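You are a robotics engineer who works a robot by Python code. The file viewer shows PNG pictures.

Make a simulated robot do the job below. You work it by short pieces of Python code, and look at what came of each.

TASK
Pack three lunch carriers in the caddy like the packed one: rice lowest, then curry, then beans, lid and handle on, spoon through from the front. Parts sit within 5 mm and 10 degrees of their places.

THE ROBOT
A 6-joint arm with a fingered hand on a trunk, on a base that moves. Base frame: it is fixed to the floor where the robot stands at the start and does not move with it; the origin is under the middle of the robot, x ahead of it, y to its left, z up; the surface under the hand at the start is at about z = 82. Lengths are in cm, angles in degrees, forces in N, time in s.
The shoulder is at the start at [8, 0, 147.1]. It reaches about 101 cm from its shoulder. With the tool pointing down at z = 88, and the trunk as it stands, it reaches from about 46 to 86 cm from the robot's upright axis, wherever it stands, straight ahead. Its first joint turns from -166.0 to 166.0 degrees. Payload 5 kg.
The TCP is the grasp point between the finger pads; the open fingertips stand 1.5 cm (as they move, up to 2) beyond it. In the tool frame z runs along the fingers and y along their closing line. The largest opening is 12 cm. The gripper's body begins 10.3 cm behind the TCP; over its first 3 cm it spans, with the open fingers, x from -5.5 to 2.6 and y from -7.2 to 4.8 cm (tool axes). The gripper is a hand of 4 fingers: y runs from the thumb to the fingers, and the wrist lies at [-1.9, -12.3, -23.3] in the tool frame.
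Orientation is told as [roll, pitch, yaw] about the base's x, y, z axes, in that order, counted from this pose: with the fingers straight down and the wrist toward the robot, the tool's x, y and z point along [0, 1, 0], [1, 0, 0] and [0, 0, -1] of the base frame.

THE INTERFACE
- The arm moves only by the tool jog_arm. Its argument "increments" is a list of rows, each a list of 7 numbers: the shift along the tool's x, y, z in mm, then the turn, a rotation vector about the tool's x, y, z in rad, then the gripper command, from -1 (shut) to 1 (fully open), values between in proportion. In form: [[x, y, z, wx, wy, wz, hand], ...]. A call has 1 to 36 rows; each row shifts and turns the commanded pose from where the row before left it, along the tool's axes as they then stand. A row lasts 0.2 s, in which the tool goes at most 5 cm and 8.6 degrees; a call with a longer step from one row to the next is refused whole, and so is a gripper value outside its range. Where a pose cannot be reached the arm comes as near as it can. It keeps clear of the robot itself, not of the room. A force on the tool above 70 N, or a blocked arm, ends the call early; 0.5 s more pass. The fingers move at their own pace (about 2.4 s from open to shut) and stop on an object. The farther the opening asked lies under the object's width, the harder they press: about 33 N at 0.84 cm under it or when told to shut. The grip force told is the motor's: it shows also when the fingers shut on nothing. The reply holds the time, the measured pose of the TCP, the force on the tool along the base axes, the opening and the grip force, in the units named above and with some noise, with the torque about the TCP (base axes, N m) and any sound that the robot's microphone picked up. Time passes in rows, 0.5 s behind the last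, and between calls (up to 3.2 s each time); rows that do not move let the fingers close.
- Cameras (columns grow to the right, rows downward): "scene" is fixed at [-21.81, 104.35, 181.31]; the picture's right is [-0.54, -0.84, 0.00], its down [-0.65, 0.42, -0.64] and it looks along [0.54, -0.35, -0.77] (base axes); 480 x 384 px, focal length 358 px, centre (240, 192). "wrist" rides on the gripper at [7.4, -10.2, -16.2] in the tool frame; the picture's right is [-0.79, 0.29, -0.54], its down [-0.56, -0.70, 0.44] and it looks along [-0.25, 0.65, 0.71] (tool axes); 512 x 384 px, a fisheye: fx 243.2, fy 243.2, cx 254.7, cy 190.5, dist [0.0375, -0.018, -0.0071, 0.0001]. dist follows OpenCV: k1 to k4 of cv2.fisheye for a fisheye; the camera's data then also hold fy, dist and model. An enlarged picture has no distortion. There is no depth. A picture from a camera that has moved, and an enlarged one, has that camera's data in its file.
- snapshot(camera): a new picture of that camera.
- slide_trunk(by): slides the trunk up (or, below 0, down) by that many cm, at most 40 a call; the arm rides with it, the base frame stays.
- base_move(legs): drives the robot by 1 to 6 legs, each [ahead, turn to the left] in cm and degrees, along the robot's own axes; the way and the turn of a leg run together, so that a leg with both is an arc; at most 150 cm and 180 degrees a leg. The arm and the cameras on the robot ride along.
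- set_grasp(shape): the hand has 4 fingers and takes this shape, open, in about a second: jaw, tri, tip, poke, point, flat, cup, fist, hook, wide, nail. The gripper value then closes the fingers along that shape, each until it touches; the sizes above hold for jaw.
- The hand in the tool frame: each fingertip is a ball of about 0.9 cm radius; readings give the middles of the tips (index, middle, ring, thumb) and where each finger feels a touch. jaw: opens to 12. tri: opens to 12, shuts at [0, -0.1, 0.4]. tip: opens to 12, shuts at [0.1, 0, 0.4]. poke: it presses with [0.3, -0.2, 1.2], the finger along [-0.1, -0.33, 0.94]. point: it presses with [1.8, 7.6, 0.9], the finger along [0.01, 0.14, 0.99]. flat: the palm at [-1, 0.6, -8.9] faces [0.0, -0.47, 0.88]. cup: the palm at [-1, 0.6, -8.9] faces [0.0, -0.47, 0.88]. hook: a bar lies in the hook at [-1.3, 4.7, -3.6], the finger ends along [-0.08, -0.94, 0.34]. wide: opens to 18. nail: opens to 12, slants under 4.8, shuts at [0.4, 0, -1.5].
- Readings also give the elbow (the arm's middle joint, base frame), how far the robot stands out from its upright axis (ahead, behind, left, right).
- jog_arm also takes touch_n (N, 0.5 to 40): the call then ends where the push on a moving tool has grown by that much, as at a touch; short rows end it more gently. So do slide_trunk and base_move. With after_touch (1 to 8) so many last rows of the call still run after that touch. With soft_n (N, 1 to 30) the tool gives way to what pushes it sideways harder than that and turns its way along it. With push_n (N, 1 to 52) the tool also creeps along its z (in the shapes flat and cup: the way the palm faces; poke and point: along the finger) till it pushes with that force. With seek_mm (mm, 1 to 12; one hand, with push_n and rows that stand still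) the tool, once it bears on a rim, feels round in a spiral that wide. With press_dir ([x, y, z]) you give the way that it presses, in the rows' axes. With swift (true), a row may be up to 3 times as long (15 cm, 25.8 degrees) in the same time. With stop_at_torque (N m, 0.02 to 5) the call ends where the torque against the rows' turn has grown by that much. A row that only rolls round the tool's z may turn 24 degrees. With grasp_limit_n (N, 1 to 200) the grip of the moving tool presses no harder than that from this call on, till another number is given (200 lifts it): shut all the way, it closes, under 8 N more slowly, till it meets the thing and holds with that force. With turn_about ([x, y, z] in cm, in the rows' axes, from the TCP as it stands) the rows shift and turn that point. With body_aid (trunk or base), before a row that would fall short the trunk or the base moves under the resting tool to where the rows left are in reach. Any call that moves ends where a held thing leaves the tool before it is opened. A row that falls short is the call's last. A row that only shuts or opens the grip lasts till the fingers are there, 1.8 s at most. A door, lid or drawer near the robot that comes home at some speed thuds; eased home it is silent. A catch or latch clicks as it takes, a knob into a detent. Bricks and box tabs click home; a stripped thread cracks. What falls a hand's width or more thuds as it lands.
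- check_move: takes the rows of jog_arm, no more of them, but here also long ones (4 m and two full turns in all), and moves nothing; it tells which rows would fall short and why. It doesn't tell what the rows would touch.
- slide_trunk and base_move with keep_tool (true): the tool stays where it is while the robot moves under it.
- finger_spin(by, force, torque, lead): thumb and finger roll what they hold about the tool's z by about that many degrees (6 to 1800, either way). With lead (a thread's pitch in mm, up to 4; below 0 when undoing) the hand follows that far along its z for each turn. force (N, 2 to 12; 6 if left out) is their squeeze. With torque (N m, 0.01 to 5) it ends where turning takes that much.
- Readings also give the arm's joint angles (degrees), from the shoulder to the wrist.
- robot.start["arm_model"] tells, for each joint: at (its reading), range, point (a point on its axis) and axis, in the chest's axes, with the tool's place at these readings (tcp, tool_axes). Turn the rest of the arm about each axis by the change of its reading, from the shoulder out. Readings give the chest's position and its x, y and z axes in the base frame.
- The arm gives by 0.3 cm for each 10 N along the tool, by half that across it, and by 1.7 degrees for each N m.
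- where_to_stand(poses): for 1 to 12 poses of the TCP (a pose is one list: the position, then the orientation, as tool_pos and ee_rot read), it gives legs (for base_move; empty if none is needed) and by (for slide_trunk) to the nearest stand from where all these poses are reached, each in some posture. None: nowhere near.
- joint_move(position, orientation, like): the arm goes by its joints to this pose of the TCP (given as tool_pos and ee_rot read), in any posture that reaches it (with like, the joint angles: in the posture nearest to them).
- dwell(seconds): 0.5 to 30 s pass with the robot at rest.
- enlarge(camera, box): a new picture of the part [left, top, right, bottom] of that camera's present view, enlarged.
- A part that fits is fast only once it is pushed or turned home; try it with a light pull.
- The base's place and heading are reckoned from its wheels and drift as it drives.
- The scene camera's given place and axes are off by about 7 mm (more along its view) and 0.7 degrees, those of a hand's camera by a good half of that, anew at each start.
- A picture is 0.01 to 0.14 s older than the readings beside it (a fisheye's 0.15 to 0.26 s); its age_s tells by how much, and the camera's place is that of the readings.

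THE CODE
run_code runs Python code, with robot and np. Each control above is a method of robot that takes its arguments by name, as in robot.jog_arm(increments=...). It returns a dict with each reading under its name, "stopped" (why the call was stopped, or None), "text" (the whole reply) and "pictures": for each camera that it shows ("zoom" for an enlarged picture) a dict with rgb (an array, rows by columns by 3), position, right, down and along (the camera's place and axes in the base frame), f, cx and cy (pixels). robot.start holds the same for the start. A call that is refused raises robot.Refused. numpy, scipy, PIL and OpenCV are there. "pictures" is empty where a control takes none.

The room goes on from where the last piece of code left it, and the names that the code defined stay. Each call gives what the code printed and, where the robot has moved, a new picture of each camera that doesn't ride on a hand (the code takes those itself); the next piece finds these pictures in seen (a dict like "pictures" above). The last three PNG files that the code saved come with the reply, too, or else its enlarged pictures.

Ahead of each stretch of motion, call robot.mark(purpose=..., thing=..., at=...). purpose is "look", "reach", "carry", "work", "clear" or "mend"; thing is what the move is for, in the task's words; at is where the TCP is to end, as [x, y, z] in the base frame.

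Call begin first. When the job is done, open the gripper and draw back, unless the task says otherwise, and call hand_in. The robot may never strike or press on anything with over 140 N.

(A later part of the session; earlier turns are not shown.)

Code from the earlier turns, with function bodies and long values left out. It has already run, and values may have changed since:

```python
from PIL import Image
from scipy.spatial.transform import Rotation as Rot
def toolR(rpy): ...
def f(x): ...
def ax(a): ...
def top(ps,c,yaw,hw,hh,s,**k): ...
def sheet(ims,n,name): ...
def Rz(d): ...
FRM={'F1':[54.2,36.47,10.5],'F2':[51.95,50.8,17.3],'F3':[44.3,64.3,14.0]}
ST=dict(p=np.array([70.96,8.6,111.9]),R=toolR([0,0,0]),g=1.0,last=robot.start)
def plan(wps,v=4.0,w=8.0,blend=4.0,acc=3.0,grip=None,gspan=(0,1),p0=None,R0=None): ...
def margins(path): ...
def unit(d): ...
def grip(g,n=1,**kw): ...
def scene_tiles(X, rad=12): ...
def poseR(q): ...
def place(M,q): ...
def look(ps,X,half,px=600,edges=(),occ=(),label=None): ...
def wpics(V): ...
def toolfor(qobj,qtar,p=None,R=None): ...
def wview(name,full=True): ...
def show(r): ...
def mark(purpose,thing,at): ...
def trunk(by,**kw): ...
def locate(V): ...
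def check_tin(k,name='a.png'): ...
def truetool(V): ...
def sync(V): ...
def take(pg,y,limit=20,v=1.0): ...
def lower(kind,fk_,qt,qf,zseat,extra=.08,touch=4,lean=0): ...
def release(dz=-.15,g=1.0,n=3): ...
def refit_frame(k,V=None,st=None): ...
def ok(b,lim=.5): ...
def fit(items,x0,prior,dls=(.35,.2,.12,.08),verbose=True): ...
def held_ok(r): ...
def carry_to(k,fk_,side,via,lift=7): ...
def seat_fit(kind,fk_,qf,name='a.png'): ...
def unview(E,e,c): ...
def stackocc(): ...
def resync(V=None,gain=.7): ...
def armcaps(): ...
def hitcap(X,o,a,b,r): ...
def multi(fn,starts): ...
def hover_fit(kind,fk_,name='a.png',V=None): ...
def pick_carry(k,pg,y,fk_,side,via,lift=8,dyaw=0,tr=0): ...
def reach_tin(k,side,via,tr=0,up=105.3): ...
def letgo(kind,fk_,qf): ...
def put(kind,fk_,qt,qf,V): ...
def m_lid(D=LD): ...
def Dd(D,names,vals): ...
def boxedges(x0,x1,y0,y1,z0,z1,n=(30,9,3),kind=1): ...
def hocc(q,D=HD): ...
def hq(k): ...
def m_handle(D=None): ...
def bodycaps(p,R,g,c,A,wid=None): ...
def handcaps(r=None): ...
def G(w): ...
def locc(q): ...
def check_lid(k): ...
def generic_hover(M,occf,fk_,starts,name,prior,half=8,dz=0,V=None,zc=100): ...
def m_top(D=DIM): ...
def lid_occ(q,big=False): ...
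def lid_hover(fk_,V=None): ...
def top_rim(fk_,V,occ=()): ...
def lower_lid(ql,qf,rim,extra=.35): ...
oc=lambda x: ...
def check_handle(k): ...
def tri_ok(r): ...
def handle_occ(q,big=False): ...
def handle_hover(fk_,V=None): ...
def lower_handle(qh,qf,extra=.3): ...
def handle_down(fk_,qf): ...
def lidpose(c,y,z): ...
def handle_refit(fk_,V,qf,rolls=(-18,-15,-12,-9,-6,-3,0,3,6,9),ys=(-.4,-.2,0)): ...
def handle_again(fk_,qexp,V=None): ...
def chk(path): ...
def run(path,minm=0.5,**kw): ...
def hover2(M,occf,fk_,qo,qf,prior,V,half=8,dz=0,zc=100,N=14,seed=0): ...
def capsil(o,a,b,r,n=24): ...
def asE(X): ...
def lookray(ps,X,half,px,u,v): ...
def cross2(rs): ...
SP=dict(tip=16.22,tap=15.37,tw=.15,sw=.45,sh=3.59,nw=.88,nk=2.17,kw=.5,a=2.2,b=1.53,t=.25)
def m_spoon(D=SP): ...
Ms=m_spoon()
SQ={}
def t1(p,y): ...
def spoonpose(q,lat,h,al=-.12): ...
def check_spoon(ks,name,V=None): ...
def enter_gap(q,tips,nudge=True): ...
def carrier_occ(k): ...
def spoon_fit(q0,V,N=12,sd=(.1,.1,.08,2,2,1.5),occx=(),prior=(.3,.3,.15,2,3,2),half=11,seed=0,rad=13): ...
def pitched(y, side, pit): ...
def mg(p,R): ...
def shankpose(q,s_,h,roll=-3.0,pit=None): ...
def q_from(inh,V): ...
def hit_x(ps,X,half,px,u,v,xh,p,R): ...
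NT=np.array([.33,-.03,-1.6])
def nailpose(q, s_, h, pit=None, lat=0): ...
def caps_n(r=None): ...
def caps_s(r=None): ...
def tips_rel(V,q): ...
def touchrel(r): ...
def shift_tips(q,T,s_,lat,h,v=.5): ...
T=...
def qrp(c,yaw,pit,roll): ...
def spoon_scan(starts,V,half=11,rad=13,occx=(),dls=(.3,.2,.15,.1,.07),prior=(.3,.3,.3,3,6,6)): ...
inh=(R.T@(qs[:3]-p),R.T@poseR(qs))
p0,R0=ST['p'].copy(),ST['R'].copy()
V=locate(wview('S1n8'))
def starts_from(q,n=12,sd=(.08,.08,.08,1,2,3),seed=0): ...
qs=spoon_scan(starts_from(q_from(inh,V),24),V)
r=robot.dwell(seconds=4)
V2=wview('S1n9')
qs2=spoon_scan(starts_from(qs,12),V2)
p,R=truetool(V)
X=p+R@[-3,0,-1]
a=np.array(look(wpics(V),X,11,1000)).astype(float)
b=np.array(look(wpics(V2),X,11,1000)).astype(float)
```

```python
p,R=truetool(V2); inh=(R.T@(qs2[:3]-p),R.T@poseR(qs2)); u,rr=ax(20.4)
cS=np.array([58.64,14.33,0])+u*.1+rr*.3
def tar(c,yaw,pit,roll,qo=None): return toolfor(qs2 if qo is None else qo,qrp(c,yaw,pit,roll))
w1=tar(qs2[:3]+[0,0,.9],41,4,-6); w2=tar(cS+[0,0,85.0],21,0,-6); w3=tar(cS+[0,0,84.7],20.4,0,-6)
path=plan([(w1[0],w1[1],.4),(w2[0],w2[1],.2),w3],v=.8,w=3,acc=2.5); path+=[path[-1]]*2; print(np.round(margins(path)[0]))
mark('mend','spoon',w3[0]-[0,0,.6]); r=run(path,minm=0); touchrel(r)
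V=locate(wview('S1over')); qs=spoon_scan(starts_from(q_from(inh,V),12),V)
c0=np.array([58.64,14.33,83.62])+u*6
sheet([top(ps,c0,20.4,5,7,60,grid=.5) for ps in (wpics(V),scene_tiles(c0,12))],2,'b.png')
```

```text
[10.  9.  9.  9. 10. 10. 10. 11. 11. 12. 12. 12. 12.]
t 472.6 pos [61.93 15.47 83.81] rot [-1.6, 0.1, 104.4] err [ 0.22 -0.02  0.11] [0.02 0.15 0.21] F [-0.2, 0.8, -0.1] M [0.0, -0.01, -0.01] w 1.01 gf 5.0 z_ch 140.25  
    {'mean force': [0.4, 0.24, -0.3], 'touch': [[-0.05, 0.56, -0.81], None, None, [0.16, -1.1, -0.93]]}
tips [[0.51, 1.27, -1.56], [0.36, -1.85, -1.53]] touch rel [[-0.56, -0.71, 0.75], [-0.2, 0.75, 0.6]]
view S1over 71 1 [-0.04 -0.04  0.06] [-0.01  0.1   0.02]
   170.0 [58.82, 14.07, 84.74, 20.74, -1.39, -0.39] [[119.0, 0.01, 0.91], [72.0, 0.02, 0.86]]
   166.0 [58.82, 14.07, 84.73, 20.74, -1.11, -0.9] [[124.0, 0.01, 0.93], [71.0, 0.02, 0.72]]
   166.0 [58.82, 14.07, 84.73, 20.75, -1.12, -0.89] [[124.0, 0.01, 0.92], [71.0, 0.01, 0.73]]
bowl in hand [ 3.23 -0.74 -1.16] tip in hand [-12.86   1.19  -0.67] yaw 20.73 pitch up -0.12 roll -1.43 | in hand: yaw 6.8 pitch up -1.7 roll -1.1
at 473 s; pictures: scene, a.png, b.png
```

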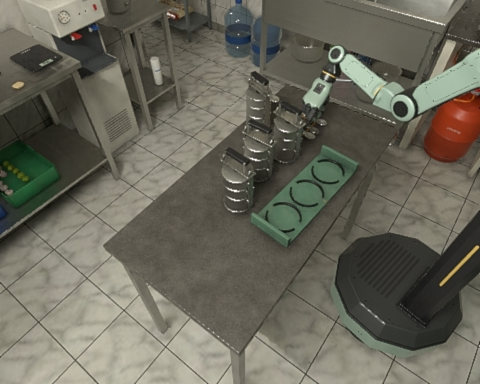

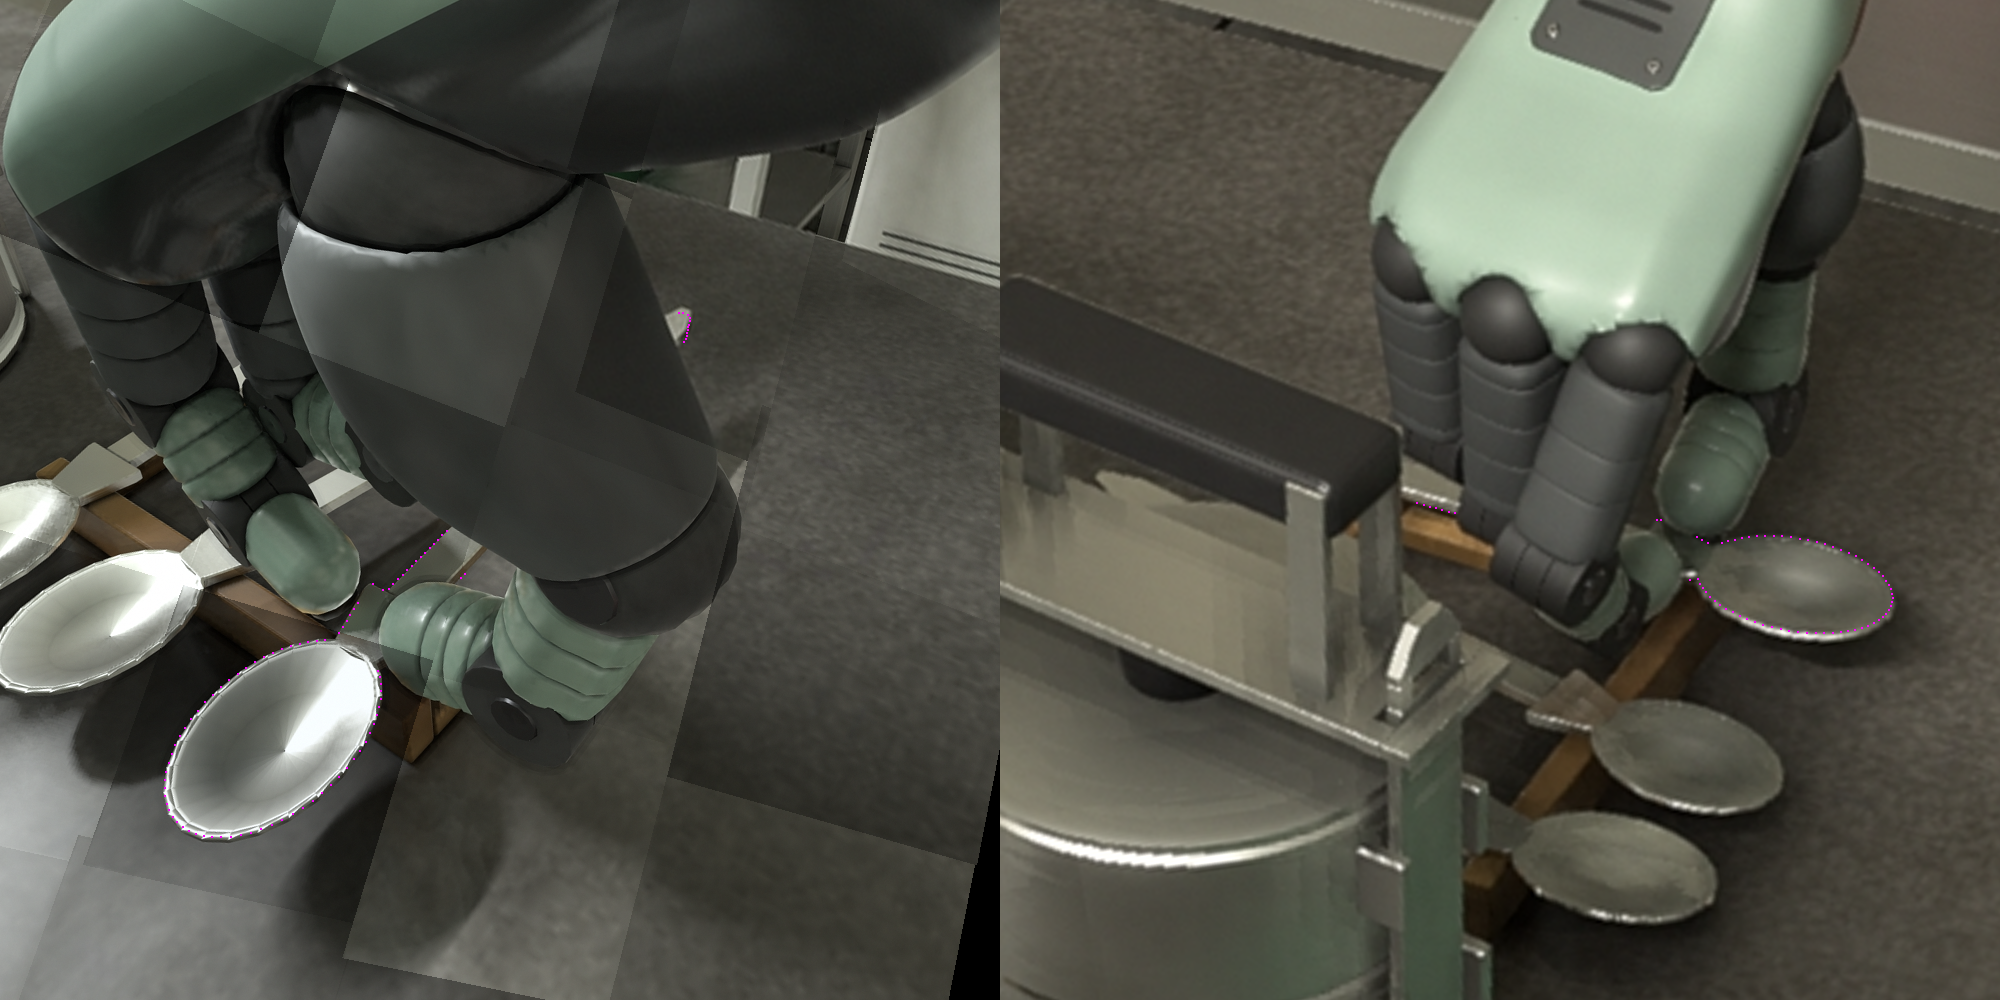

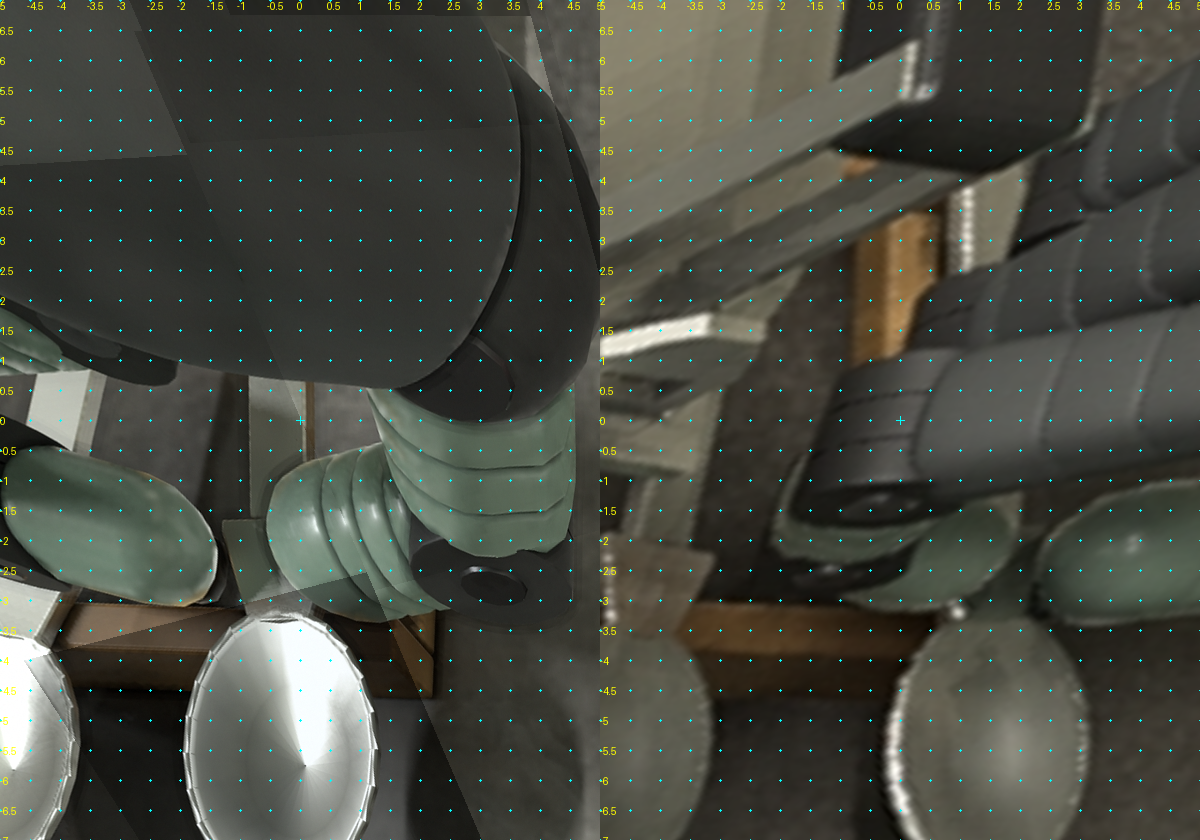

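```python
p0,R0=ST['p'].copy(),ST['R'].copy()
r=run(plan([(p0-[0,0,.66],R0)],v=.25,acc=1.5),minm=0,touch_n=2.5); touchrel(r)
r=grip(G(2.4),2); print(r.get('touch'))
V=locate(wview('S1set')); qs=spoon_scan(starts_from(qrp([58.82,14.07,83.91],20.7,0,0),12),V); T=tips_rel(V,qs); SQ['S1']=qs.copy()
```

```text
t 473.7 pos [61.82 15.46 83.13] rot [-1.6, 0.0, 104.4] err [ 0.11 -0.03  0.09] [0.12 0.17 0.21] F [-0.5, 0.1, -0.4] M [-0.01, -0.05, -0.02] w 1.01 gf 5.2 z_ch 140.25  
    {'touch': [[0.06, 0.67, -0.84], None, None, [0.16, -1.01, -0.78]]}
tips [[0.51, 1.27, -1.56], [0.36, -1.85, -1.53]] touch rel [[-0.45, -0.6, 0.72], [-0.2, 0.84, 0.75]]
t 475.3 pos [61.82 15.46 83.16] rot [-1.6, 0.0, 104.4] err [ 0.11 -0.03  0.12] [0.12 0.17 0.21] F [0.2, 0.3, 0.3] M [0.0, 0.0, 0.08] w 2.43 gf 0.0 z_ch 140.25  
    {'mean force': [-0.07, 0.22, -0.14]}
None
view S1set 74 1 [-0.    0.04  0.06] [-0.03 -0.03 -0.09]
   95.0 [59.0, 14.29, 84.08, 18.88, 4.5, 4.54] [[56.0, 0.02, 0.75], [77.0, 0.02, 0.69]]
   95.0 [58.91, 14.25, 84.09, 20.42, 9.38, 6.92] [[62.0, 0.02, 0.73], [75.0, 0.03, 0.67]]
   87.0 [58.89, 13.97, 84.04, 22.07, 2.97, 2.11] [[42.0, 0.03, 0.69], [74.0, 0.02, 0.78]]
bowl in hand [ 3.03 -0.57 -1.05] tip in hand [-13.08   0.87   0.21] yaw 19.02 pitch up -2.83 roll 5.73 | in hand: yaw 5.1 pitch up -4.5 roll 6.0
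tips (along,left,up) [[2.83, 2.42, 0.69], [2.46, -1.95, 0.71]] true-cmd [0.12 0.09 0.08]
at 475 s; pictures: scene, a.png
```

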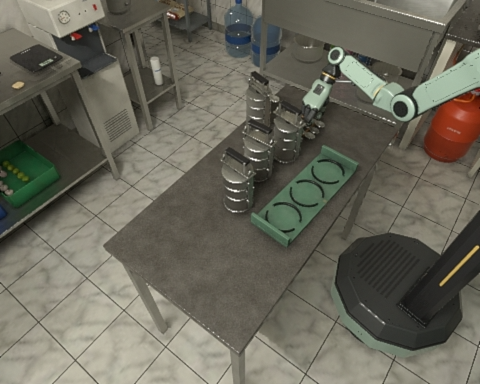

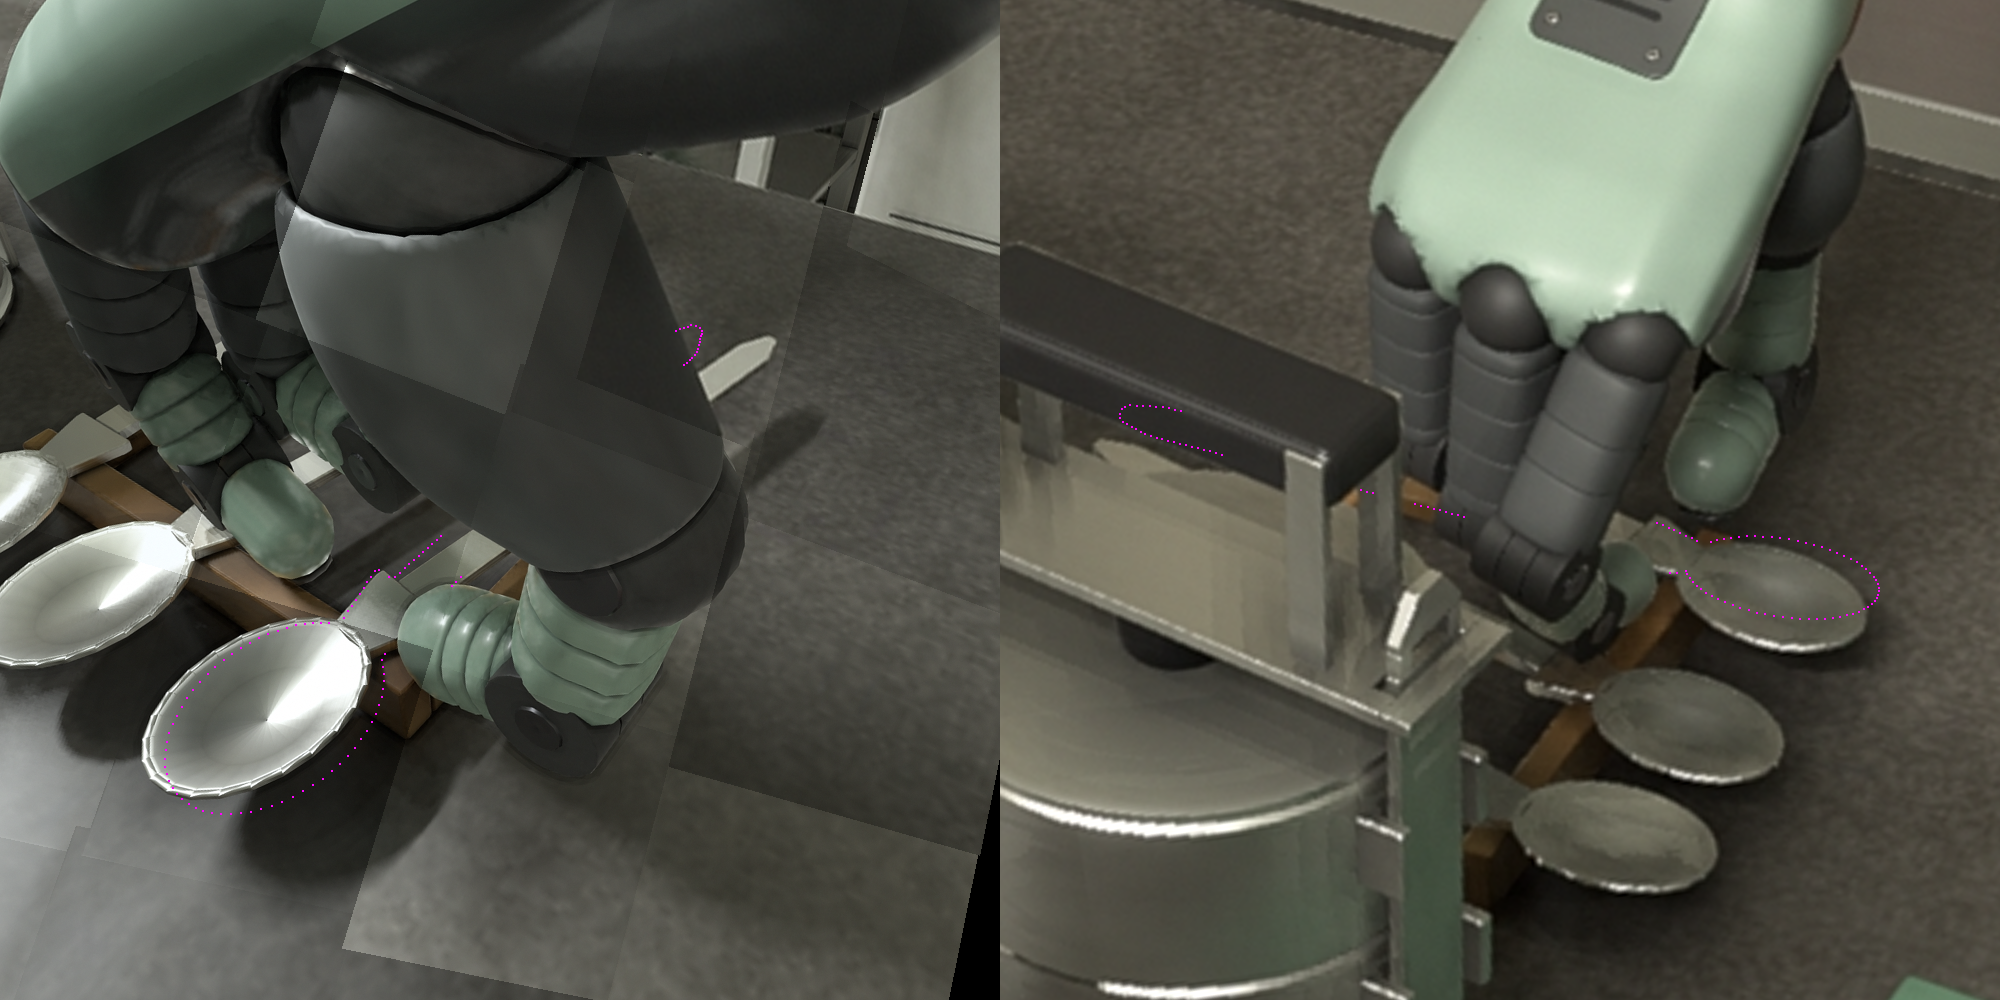

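```python
qs=spoon_scan(sum([starts_from(qrp([58.72,14.6,83.91],yy,0,0),6,seed=yy) for yy in (9,11,13,15)],[]),V); T=tips_rel(V,qs); SQ['S1']=qs.copy()
u,rr=ax(20.4); X=qs[:3]+poseR(qs)@[10.2,0,0]; d=X-np.array([58.64,14.33,0]); print('at rear bar: along',d@u,'right',d@rr)
```

```text
218.0 [58.81, 14.78, 83.91, 8.7, -2.82, -1.46] [[160.0, 0.01, 0.84], [103.0, 0.02, 0.81]]
   215.0 [58.83, 14.74, 83.87, 9.69, -2.83, -1.17] [[165.0, 0.01, 0.91], [71.0, 0.01, 0.92]]
   213.0 [58.81, 14.78, 83.91, 8.72, -2.81, -1.43] [[159.0, 0.01, 0.8], [103.0, 0.02, 0.83]]
bowl in hand [ 3.09 -0.05 -0.88] tip in hand [-13.06  -1.52  -0.71] yaw 8.73 pitch up 1.02 roll -3.00 | in hand: yaw -5.2 pitch up -0.6 roll -3.0
tips (along,left,up) [[2.5, 2.38, 0.68], [2.93, -1.98, 0.71]] true-cmd [0.12 0.09 0.08]
at rear bar: along 10.308129347719664 right 1.6981715259621604
at 475 s; pictures: a.png
```

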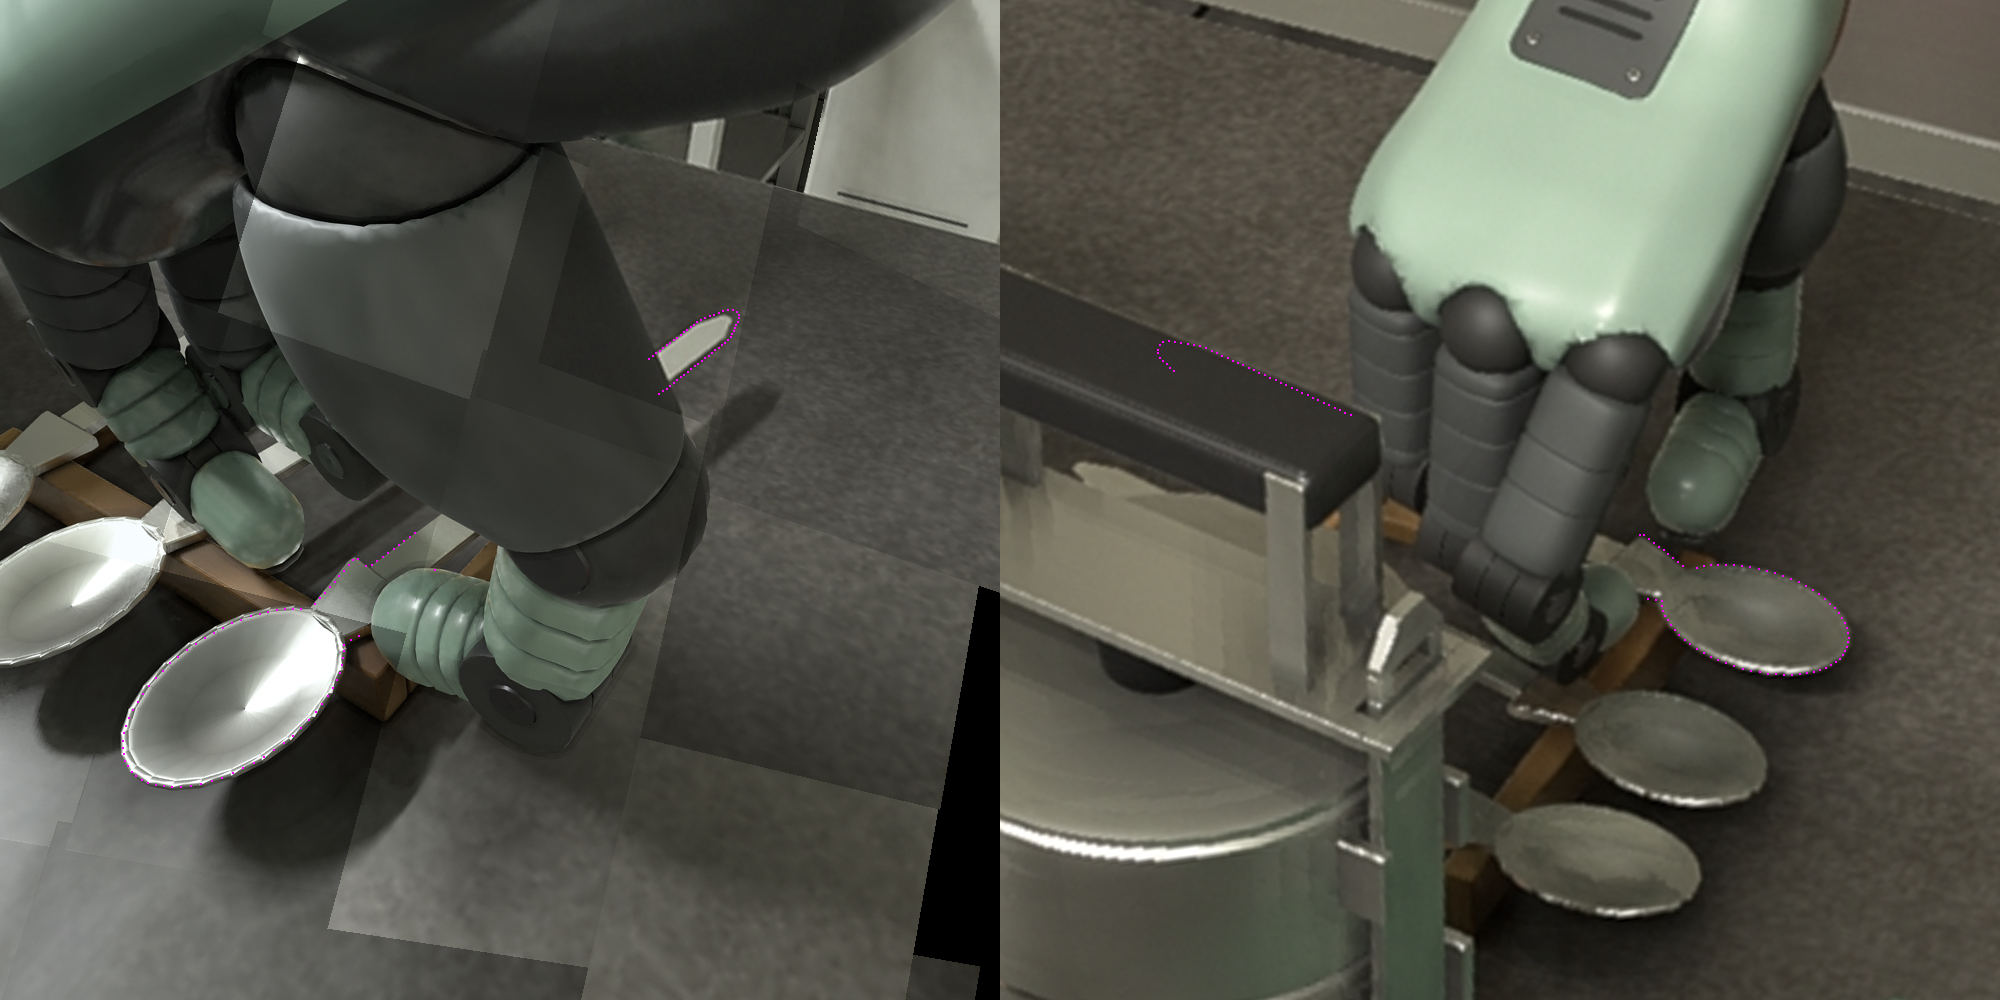

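```python
def bowlpose(q,h,s_=-.1):
    Rs=poseR(q); yw=np.degrees(np.arctan2(Rs[1,0],Rs[0,0])); u,rr=ax(yw); R=toolR([0,0,yw+90-6])
    return np.r_[q[:2],83.91]+u*s_-R@np.array([.38,-.2,-1.6+h]),R
SQ['S1']=qrp([58.82,14.76,83.91],9.5,0,0); dtrue=np.array([.12,.07,.08]); pg,Rg=bowlpose(SQ['S1'],1.25); pg=pg-dtrue; p0=ST['p'].copy()
path=plan([(p0+[0,0,.75],ST['R'],.4),(pg,Rg)],v=.7,w=3,acc=2,grip=G(3.5),gspan=(.15,.6)); path+=[path[-1]]*1; print(np.round(margins(path)[0]))
mark('reach','spoon',pg-[0,0,.65]); r=run(path,minm=0); print(r.get('touch'))
V=locate(wview('S1b1')); qs=spoon_scan(starts_from(SQ['S1'],12),V); T=tips_rel(V,qs)
```

```text
[13. 12. 12. 13. 13. 13. 14. 14. 14.]
t 477.2 pos [59.17 14.76 83.62] rot [0.2, -0.1, 93.9] err [ 0.21 -0.13  0.14] [ 0.09  0.21 -0.13] F [-0.7, 0.8, -0.7] M [-0.01, 0.01, 0.0] w 3.53 gf 0.1 z_ch 140.25  
None
view S1b1 80 1 [-0.18 -0.17  0.7 ] [ 0.18  0.02 -0.02]
   197.0 [58.87, 14.77, 83.99, 9.45, 0.63, 0.46] [[143.0, 0.01, 0.96], [76.0, 0.01, 0.79]]
   196.0 [58.87, 14.76, 83.98, 9.45, 0.71, 0.46] [[144.0, 0.01, 0.94], [76.0, 0.01, 0.79]]
   195.0 [58.87, 14.76, 83.98, 9.46, 0.67, 0.45] [[143.0, 0.01, 0.94], [76.0, 0.01, 0.79]]
bowl in hand [ 0.23 -0.27 -0.5 ] tip in hand [-15.92   1.26  -0.38] yaw 9.45 pitch up -0.35 roll 0.70 | in hand: yaw 5.4 pitch up -0.4 roll 0.6
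tips (along,left,up) [[0.08, 2.95, 1.0], [-0.32, -2.57, 1.07]] true-cmd [0.11 0.16 0.  ]
at 477 s; pictures: scene, a.png
```

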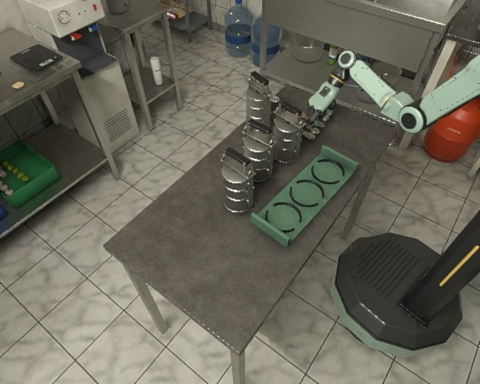

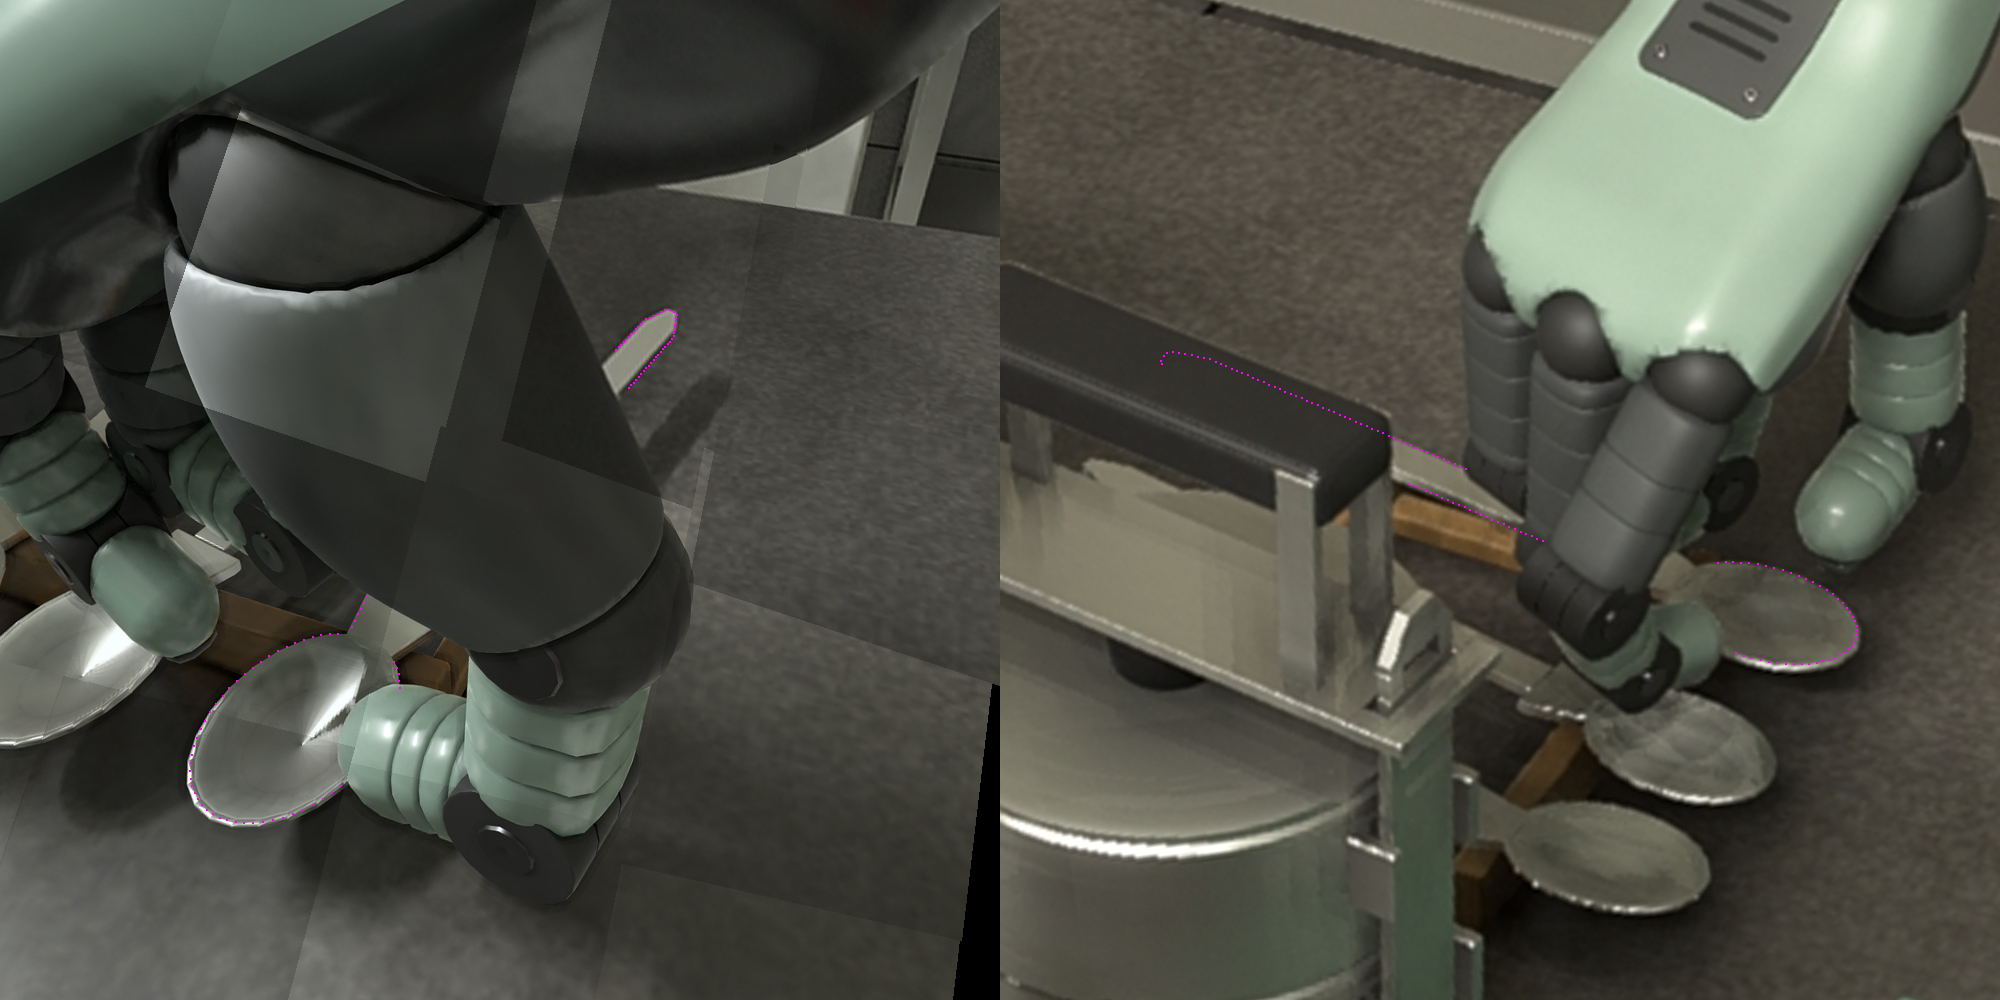

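```python
def shift_tips(q,T,s_,lat,h,v=.25,g=None):
    Rs=poseR(q); x=Rs[:,0]; y=unit(np.cross([0,0,1],x)); z=np.cross(x,y); d=np.array([s_,lat,h])-T.mean(0); p0,R0=ST['p'].copy(),ST['R'].copy(); g=ST['g'] if g is None else g
    dh=d[0]*x+d[1]*y; n=max(int(np.ceil(abs(d[2])/v)),1)
    path=[(p0+dh*.5,R0,g),(p0+dh+d[2]*z*.1,R0,g)]+[(p0+dh+d[2]*z*(.1+.9*(i+1)/n),R0,g) for i in range(n)]; path+=[path[-1]]
    return run(path,minm=0,touch_n=3)
T[:,2]+=.04; r=shift_tips(qs,T,-.1,-.03,.6,v=.2,g=G(2.9)); print(r.get('touch'),r['fingertips'])
V=locate(wview('S1b2')); qs=spoon_scan(starts_from(qrp([58.85,14.77,83.92],9.45,0,0),12),V); T=tips_rel(V,qs)
p,R=truetool(V); sheet([look(wpics(V),p+R@NT,4.5,900),look(scene_tiles(p,8),p+R@NT,4.5,900)],2,'b.png')
```

```text
t 478.6 pos [59.18 14.67 83.19] rot [0.2, -0.1, 94.0] err [ 0.16 -0.01  0.19] [ 0.09  0.21 -0.03] F [0.6, 0.2, 0.8] M [-0.02, 0.02, 0.04] w 3.03 gf 0.0 z_ch 140.25  
None [[0.39, 2.36, -1.52], [-1.1, -0.49, -5.64], [-3.35, -0.82, -6.46], [0.28, -2.55, -1.79]]
view S1b2 80 1 [0.02 0.02 0.09] [-0.08  0.06 -0.14]
   200.0 [58.87, 14.77, 83.99, 9.5, 0.53, 0.48] [[143.0, 0.01, 0.96], [75.0, 0.01, 0.84]]
   199.0 [58.87, 14.77, 83.99, 9.5, 0.57, 0.48] [[143.0, 0.01, 0.96], [75.0, 0.01, 0.83]]
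   198.0 [58.86, 14.76, 83.99, 9.96, 0.56, 0.31] [[139.0, 0.01, 0.94], [79.0, 0.02, 0.85]]
bowl in hand [ 0.29  0.01 -0.89] tip in hand [-15.84   1.71  -0.81] yaw 9.50 pitch up -0.39 roll 0.60 | in hand: yaw 6.0 pitch up -0.3 roll 0.5
tips (along,left,up) [[0.14, 2.35, 0.63], [-0.26, -2.55, 0.89]] true-cmd [0.13 0.09 0.09]
at 479 s; pictures: scene, a.png, b.png
```

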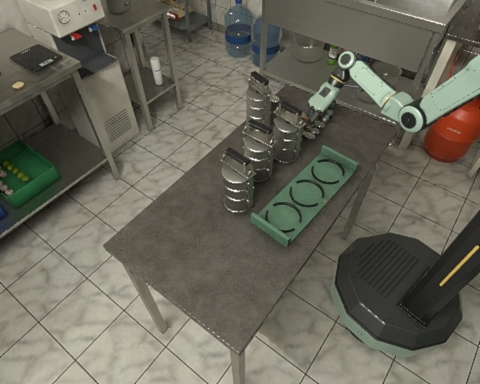

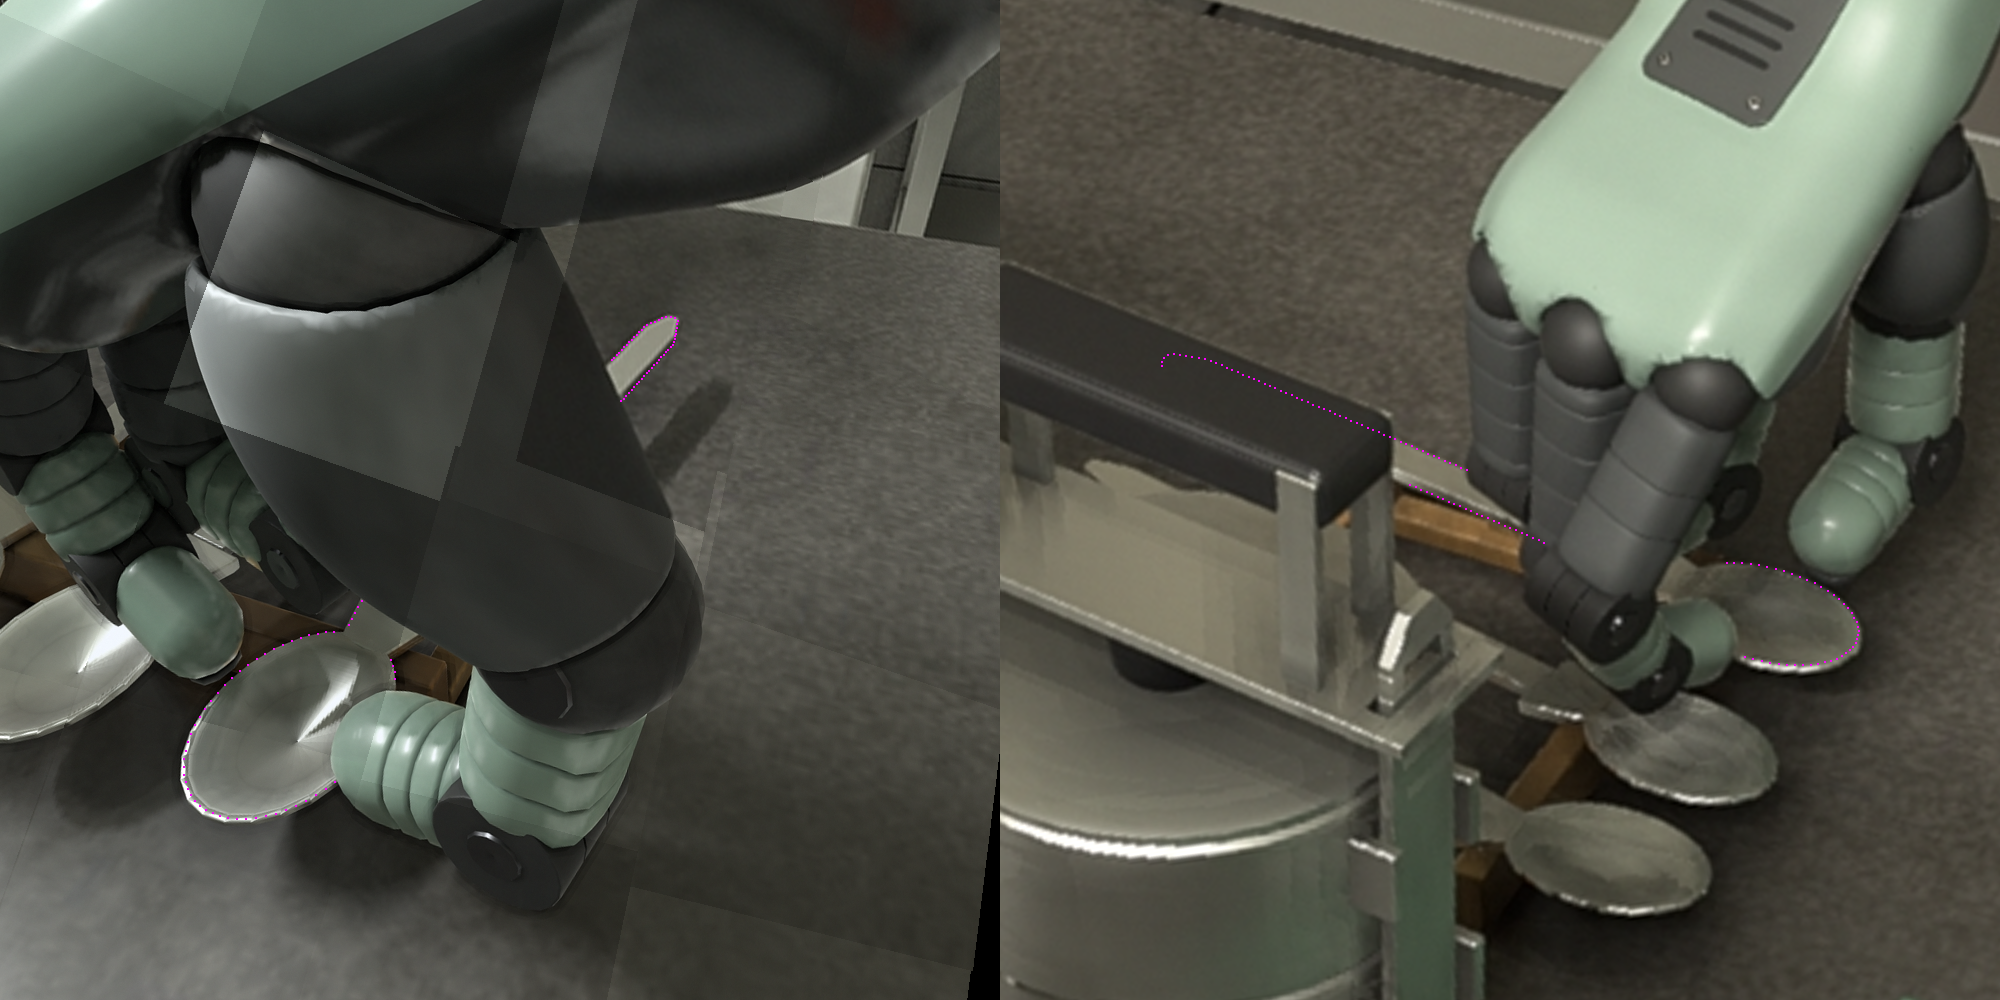

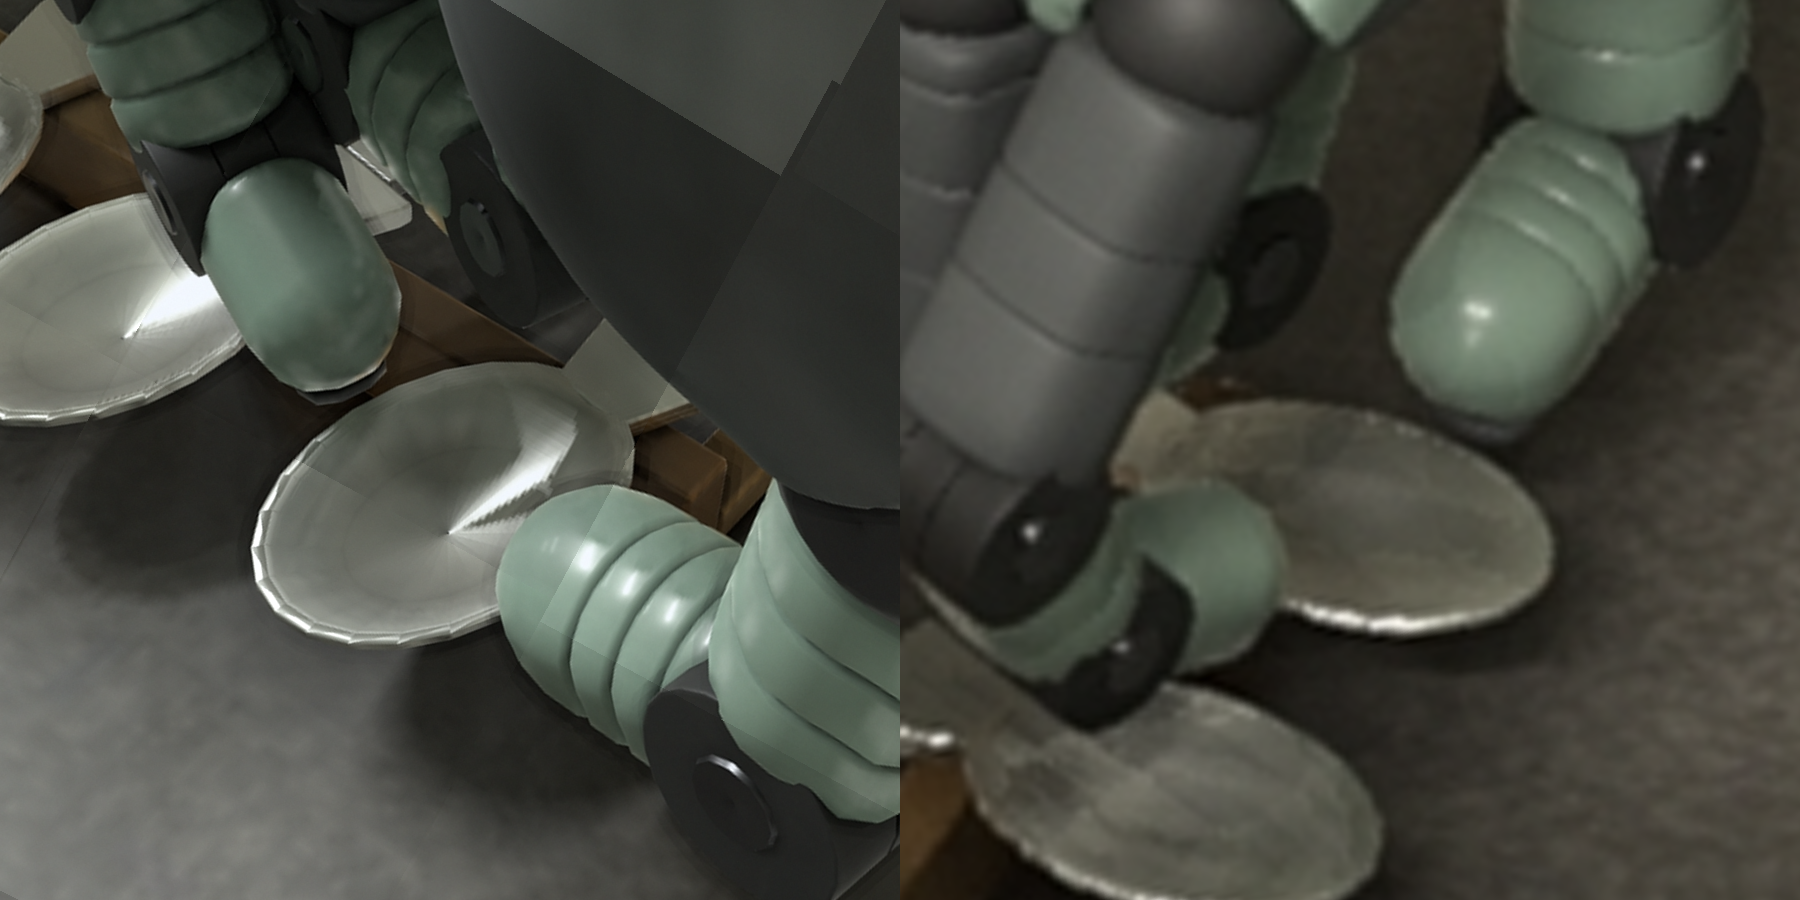

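```python
import time
mark('reach','spoon',ST['p']-[0,0,.15])
p0=ST['p'].copy(); R0=ST['R'].copy()
r=run([(p0-[0,0,.15],R0,ST['g'])]*2,minm=0,touch_n=3)
r=grip(-1,3,grasp_limit_n=6); touchrel(r)
V=wview('s1bowl'); locate(V)
q=spoon_scan(starts_from(SQ['S1'],10),V); T=tips_rel(V,q)
sheet([look(wpics(V),q[:3],4,900),look(scene_tiles(q[:3],5),q[:3],4,900)],2,'b.png')
```

```text
t 479.2 pos [59.27 14.58 83.05] rot [0.2, -0.1, 94.0] err [ 0.25 -0.1   0.2 ] [ 0.09  0.21 -0.03] F [0.2, 0.1, -0.1] M [0.0, -0.02, 0.01] w 3.04 gf 0.0 z_ch 140.25  
t 480.9 pos [59.26 14.58 83.07] rot [0.2, -0.1, 94.0] err [ 0.24 -0.1   0.22] [ 0.09  0.21 -0.03] F [0.1, -0.3, 0.2] M [0.01, 0.04, 0.0] w 2.06 gf 6.0 z_ch 140.25  
    {'mean force': [0.09, -0.1, 0.14], 'touch': [[0.16, 1.3, -0.7], None, None, [0.48, -1.54, -0.81]]}
tips [[0.46, 1.85, -1.41], [0.29, -2.16, -1.69]] touch rel [[-0.3, -0.55, 0.71], [0.19, 0.62, 0.88]]
view s1bowl 63 1 [-0.02 -0.    0.1 ] [ 0.04 -0.07  0.08]
   196.0 [58.89, 14.67, 83.89, 10.83, -1.5, -2.99] [[126.0, 0.01, 0.93], [105.0, 0.02, 0.75]]
   140.0 [58.87, 14.64, 83.88, 8.77, -2.1, -0.89] [[87.0, 0.02, 0.71], [103.0, 0.02, 0.76]]
   115.0 [58.93, 14.78, 83.96, 8.24, -2.13, -0.7] [[81.0, 0.03, 0.59], [102.0, 0.02, 0.66]]
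bowl in hand [ 0.28 -0.09 -0.96] tip in hand [-15.79   2.    -1.73] yaw 10.88 pitch up 2.66 roll -2.04 | in hand: yaw 7.4 pitch up 2.7 roll -2.2
tips (along,left,up) [[0.09, 1.95, 0.45], [-0.25, -2.05, 0.73]] true-cmd [0.14 0.1  0.08]
at 481 s; pictures: scene, a.png, b.png
```

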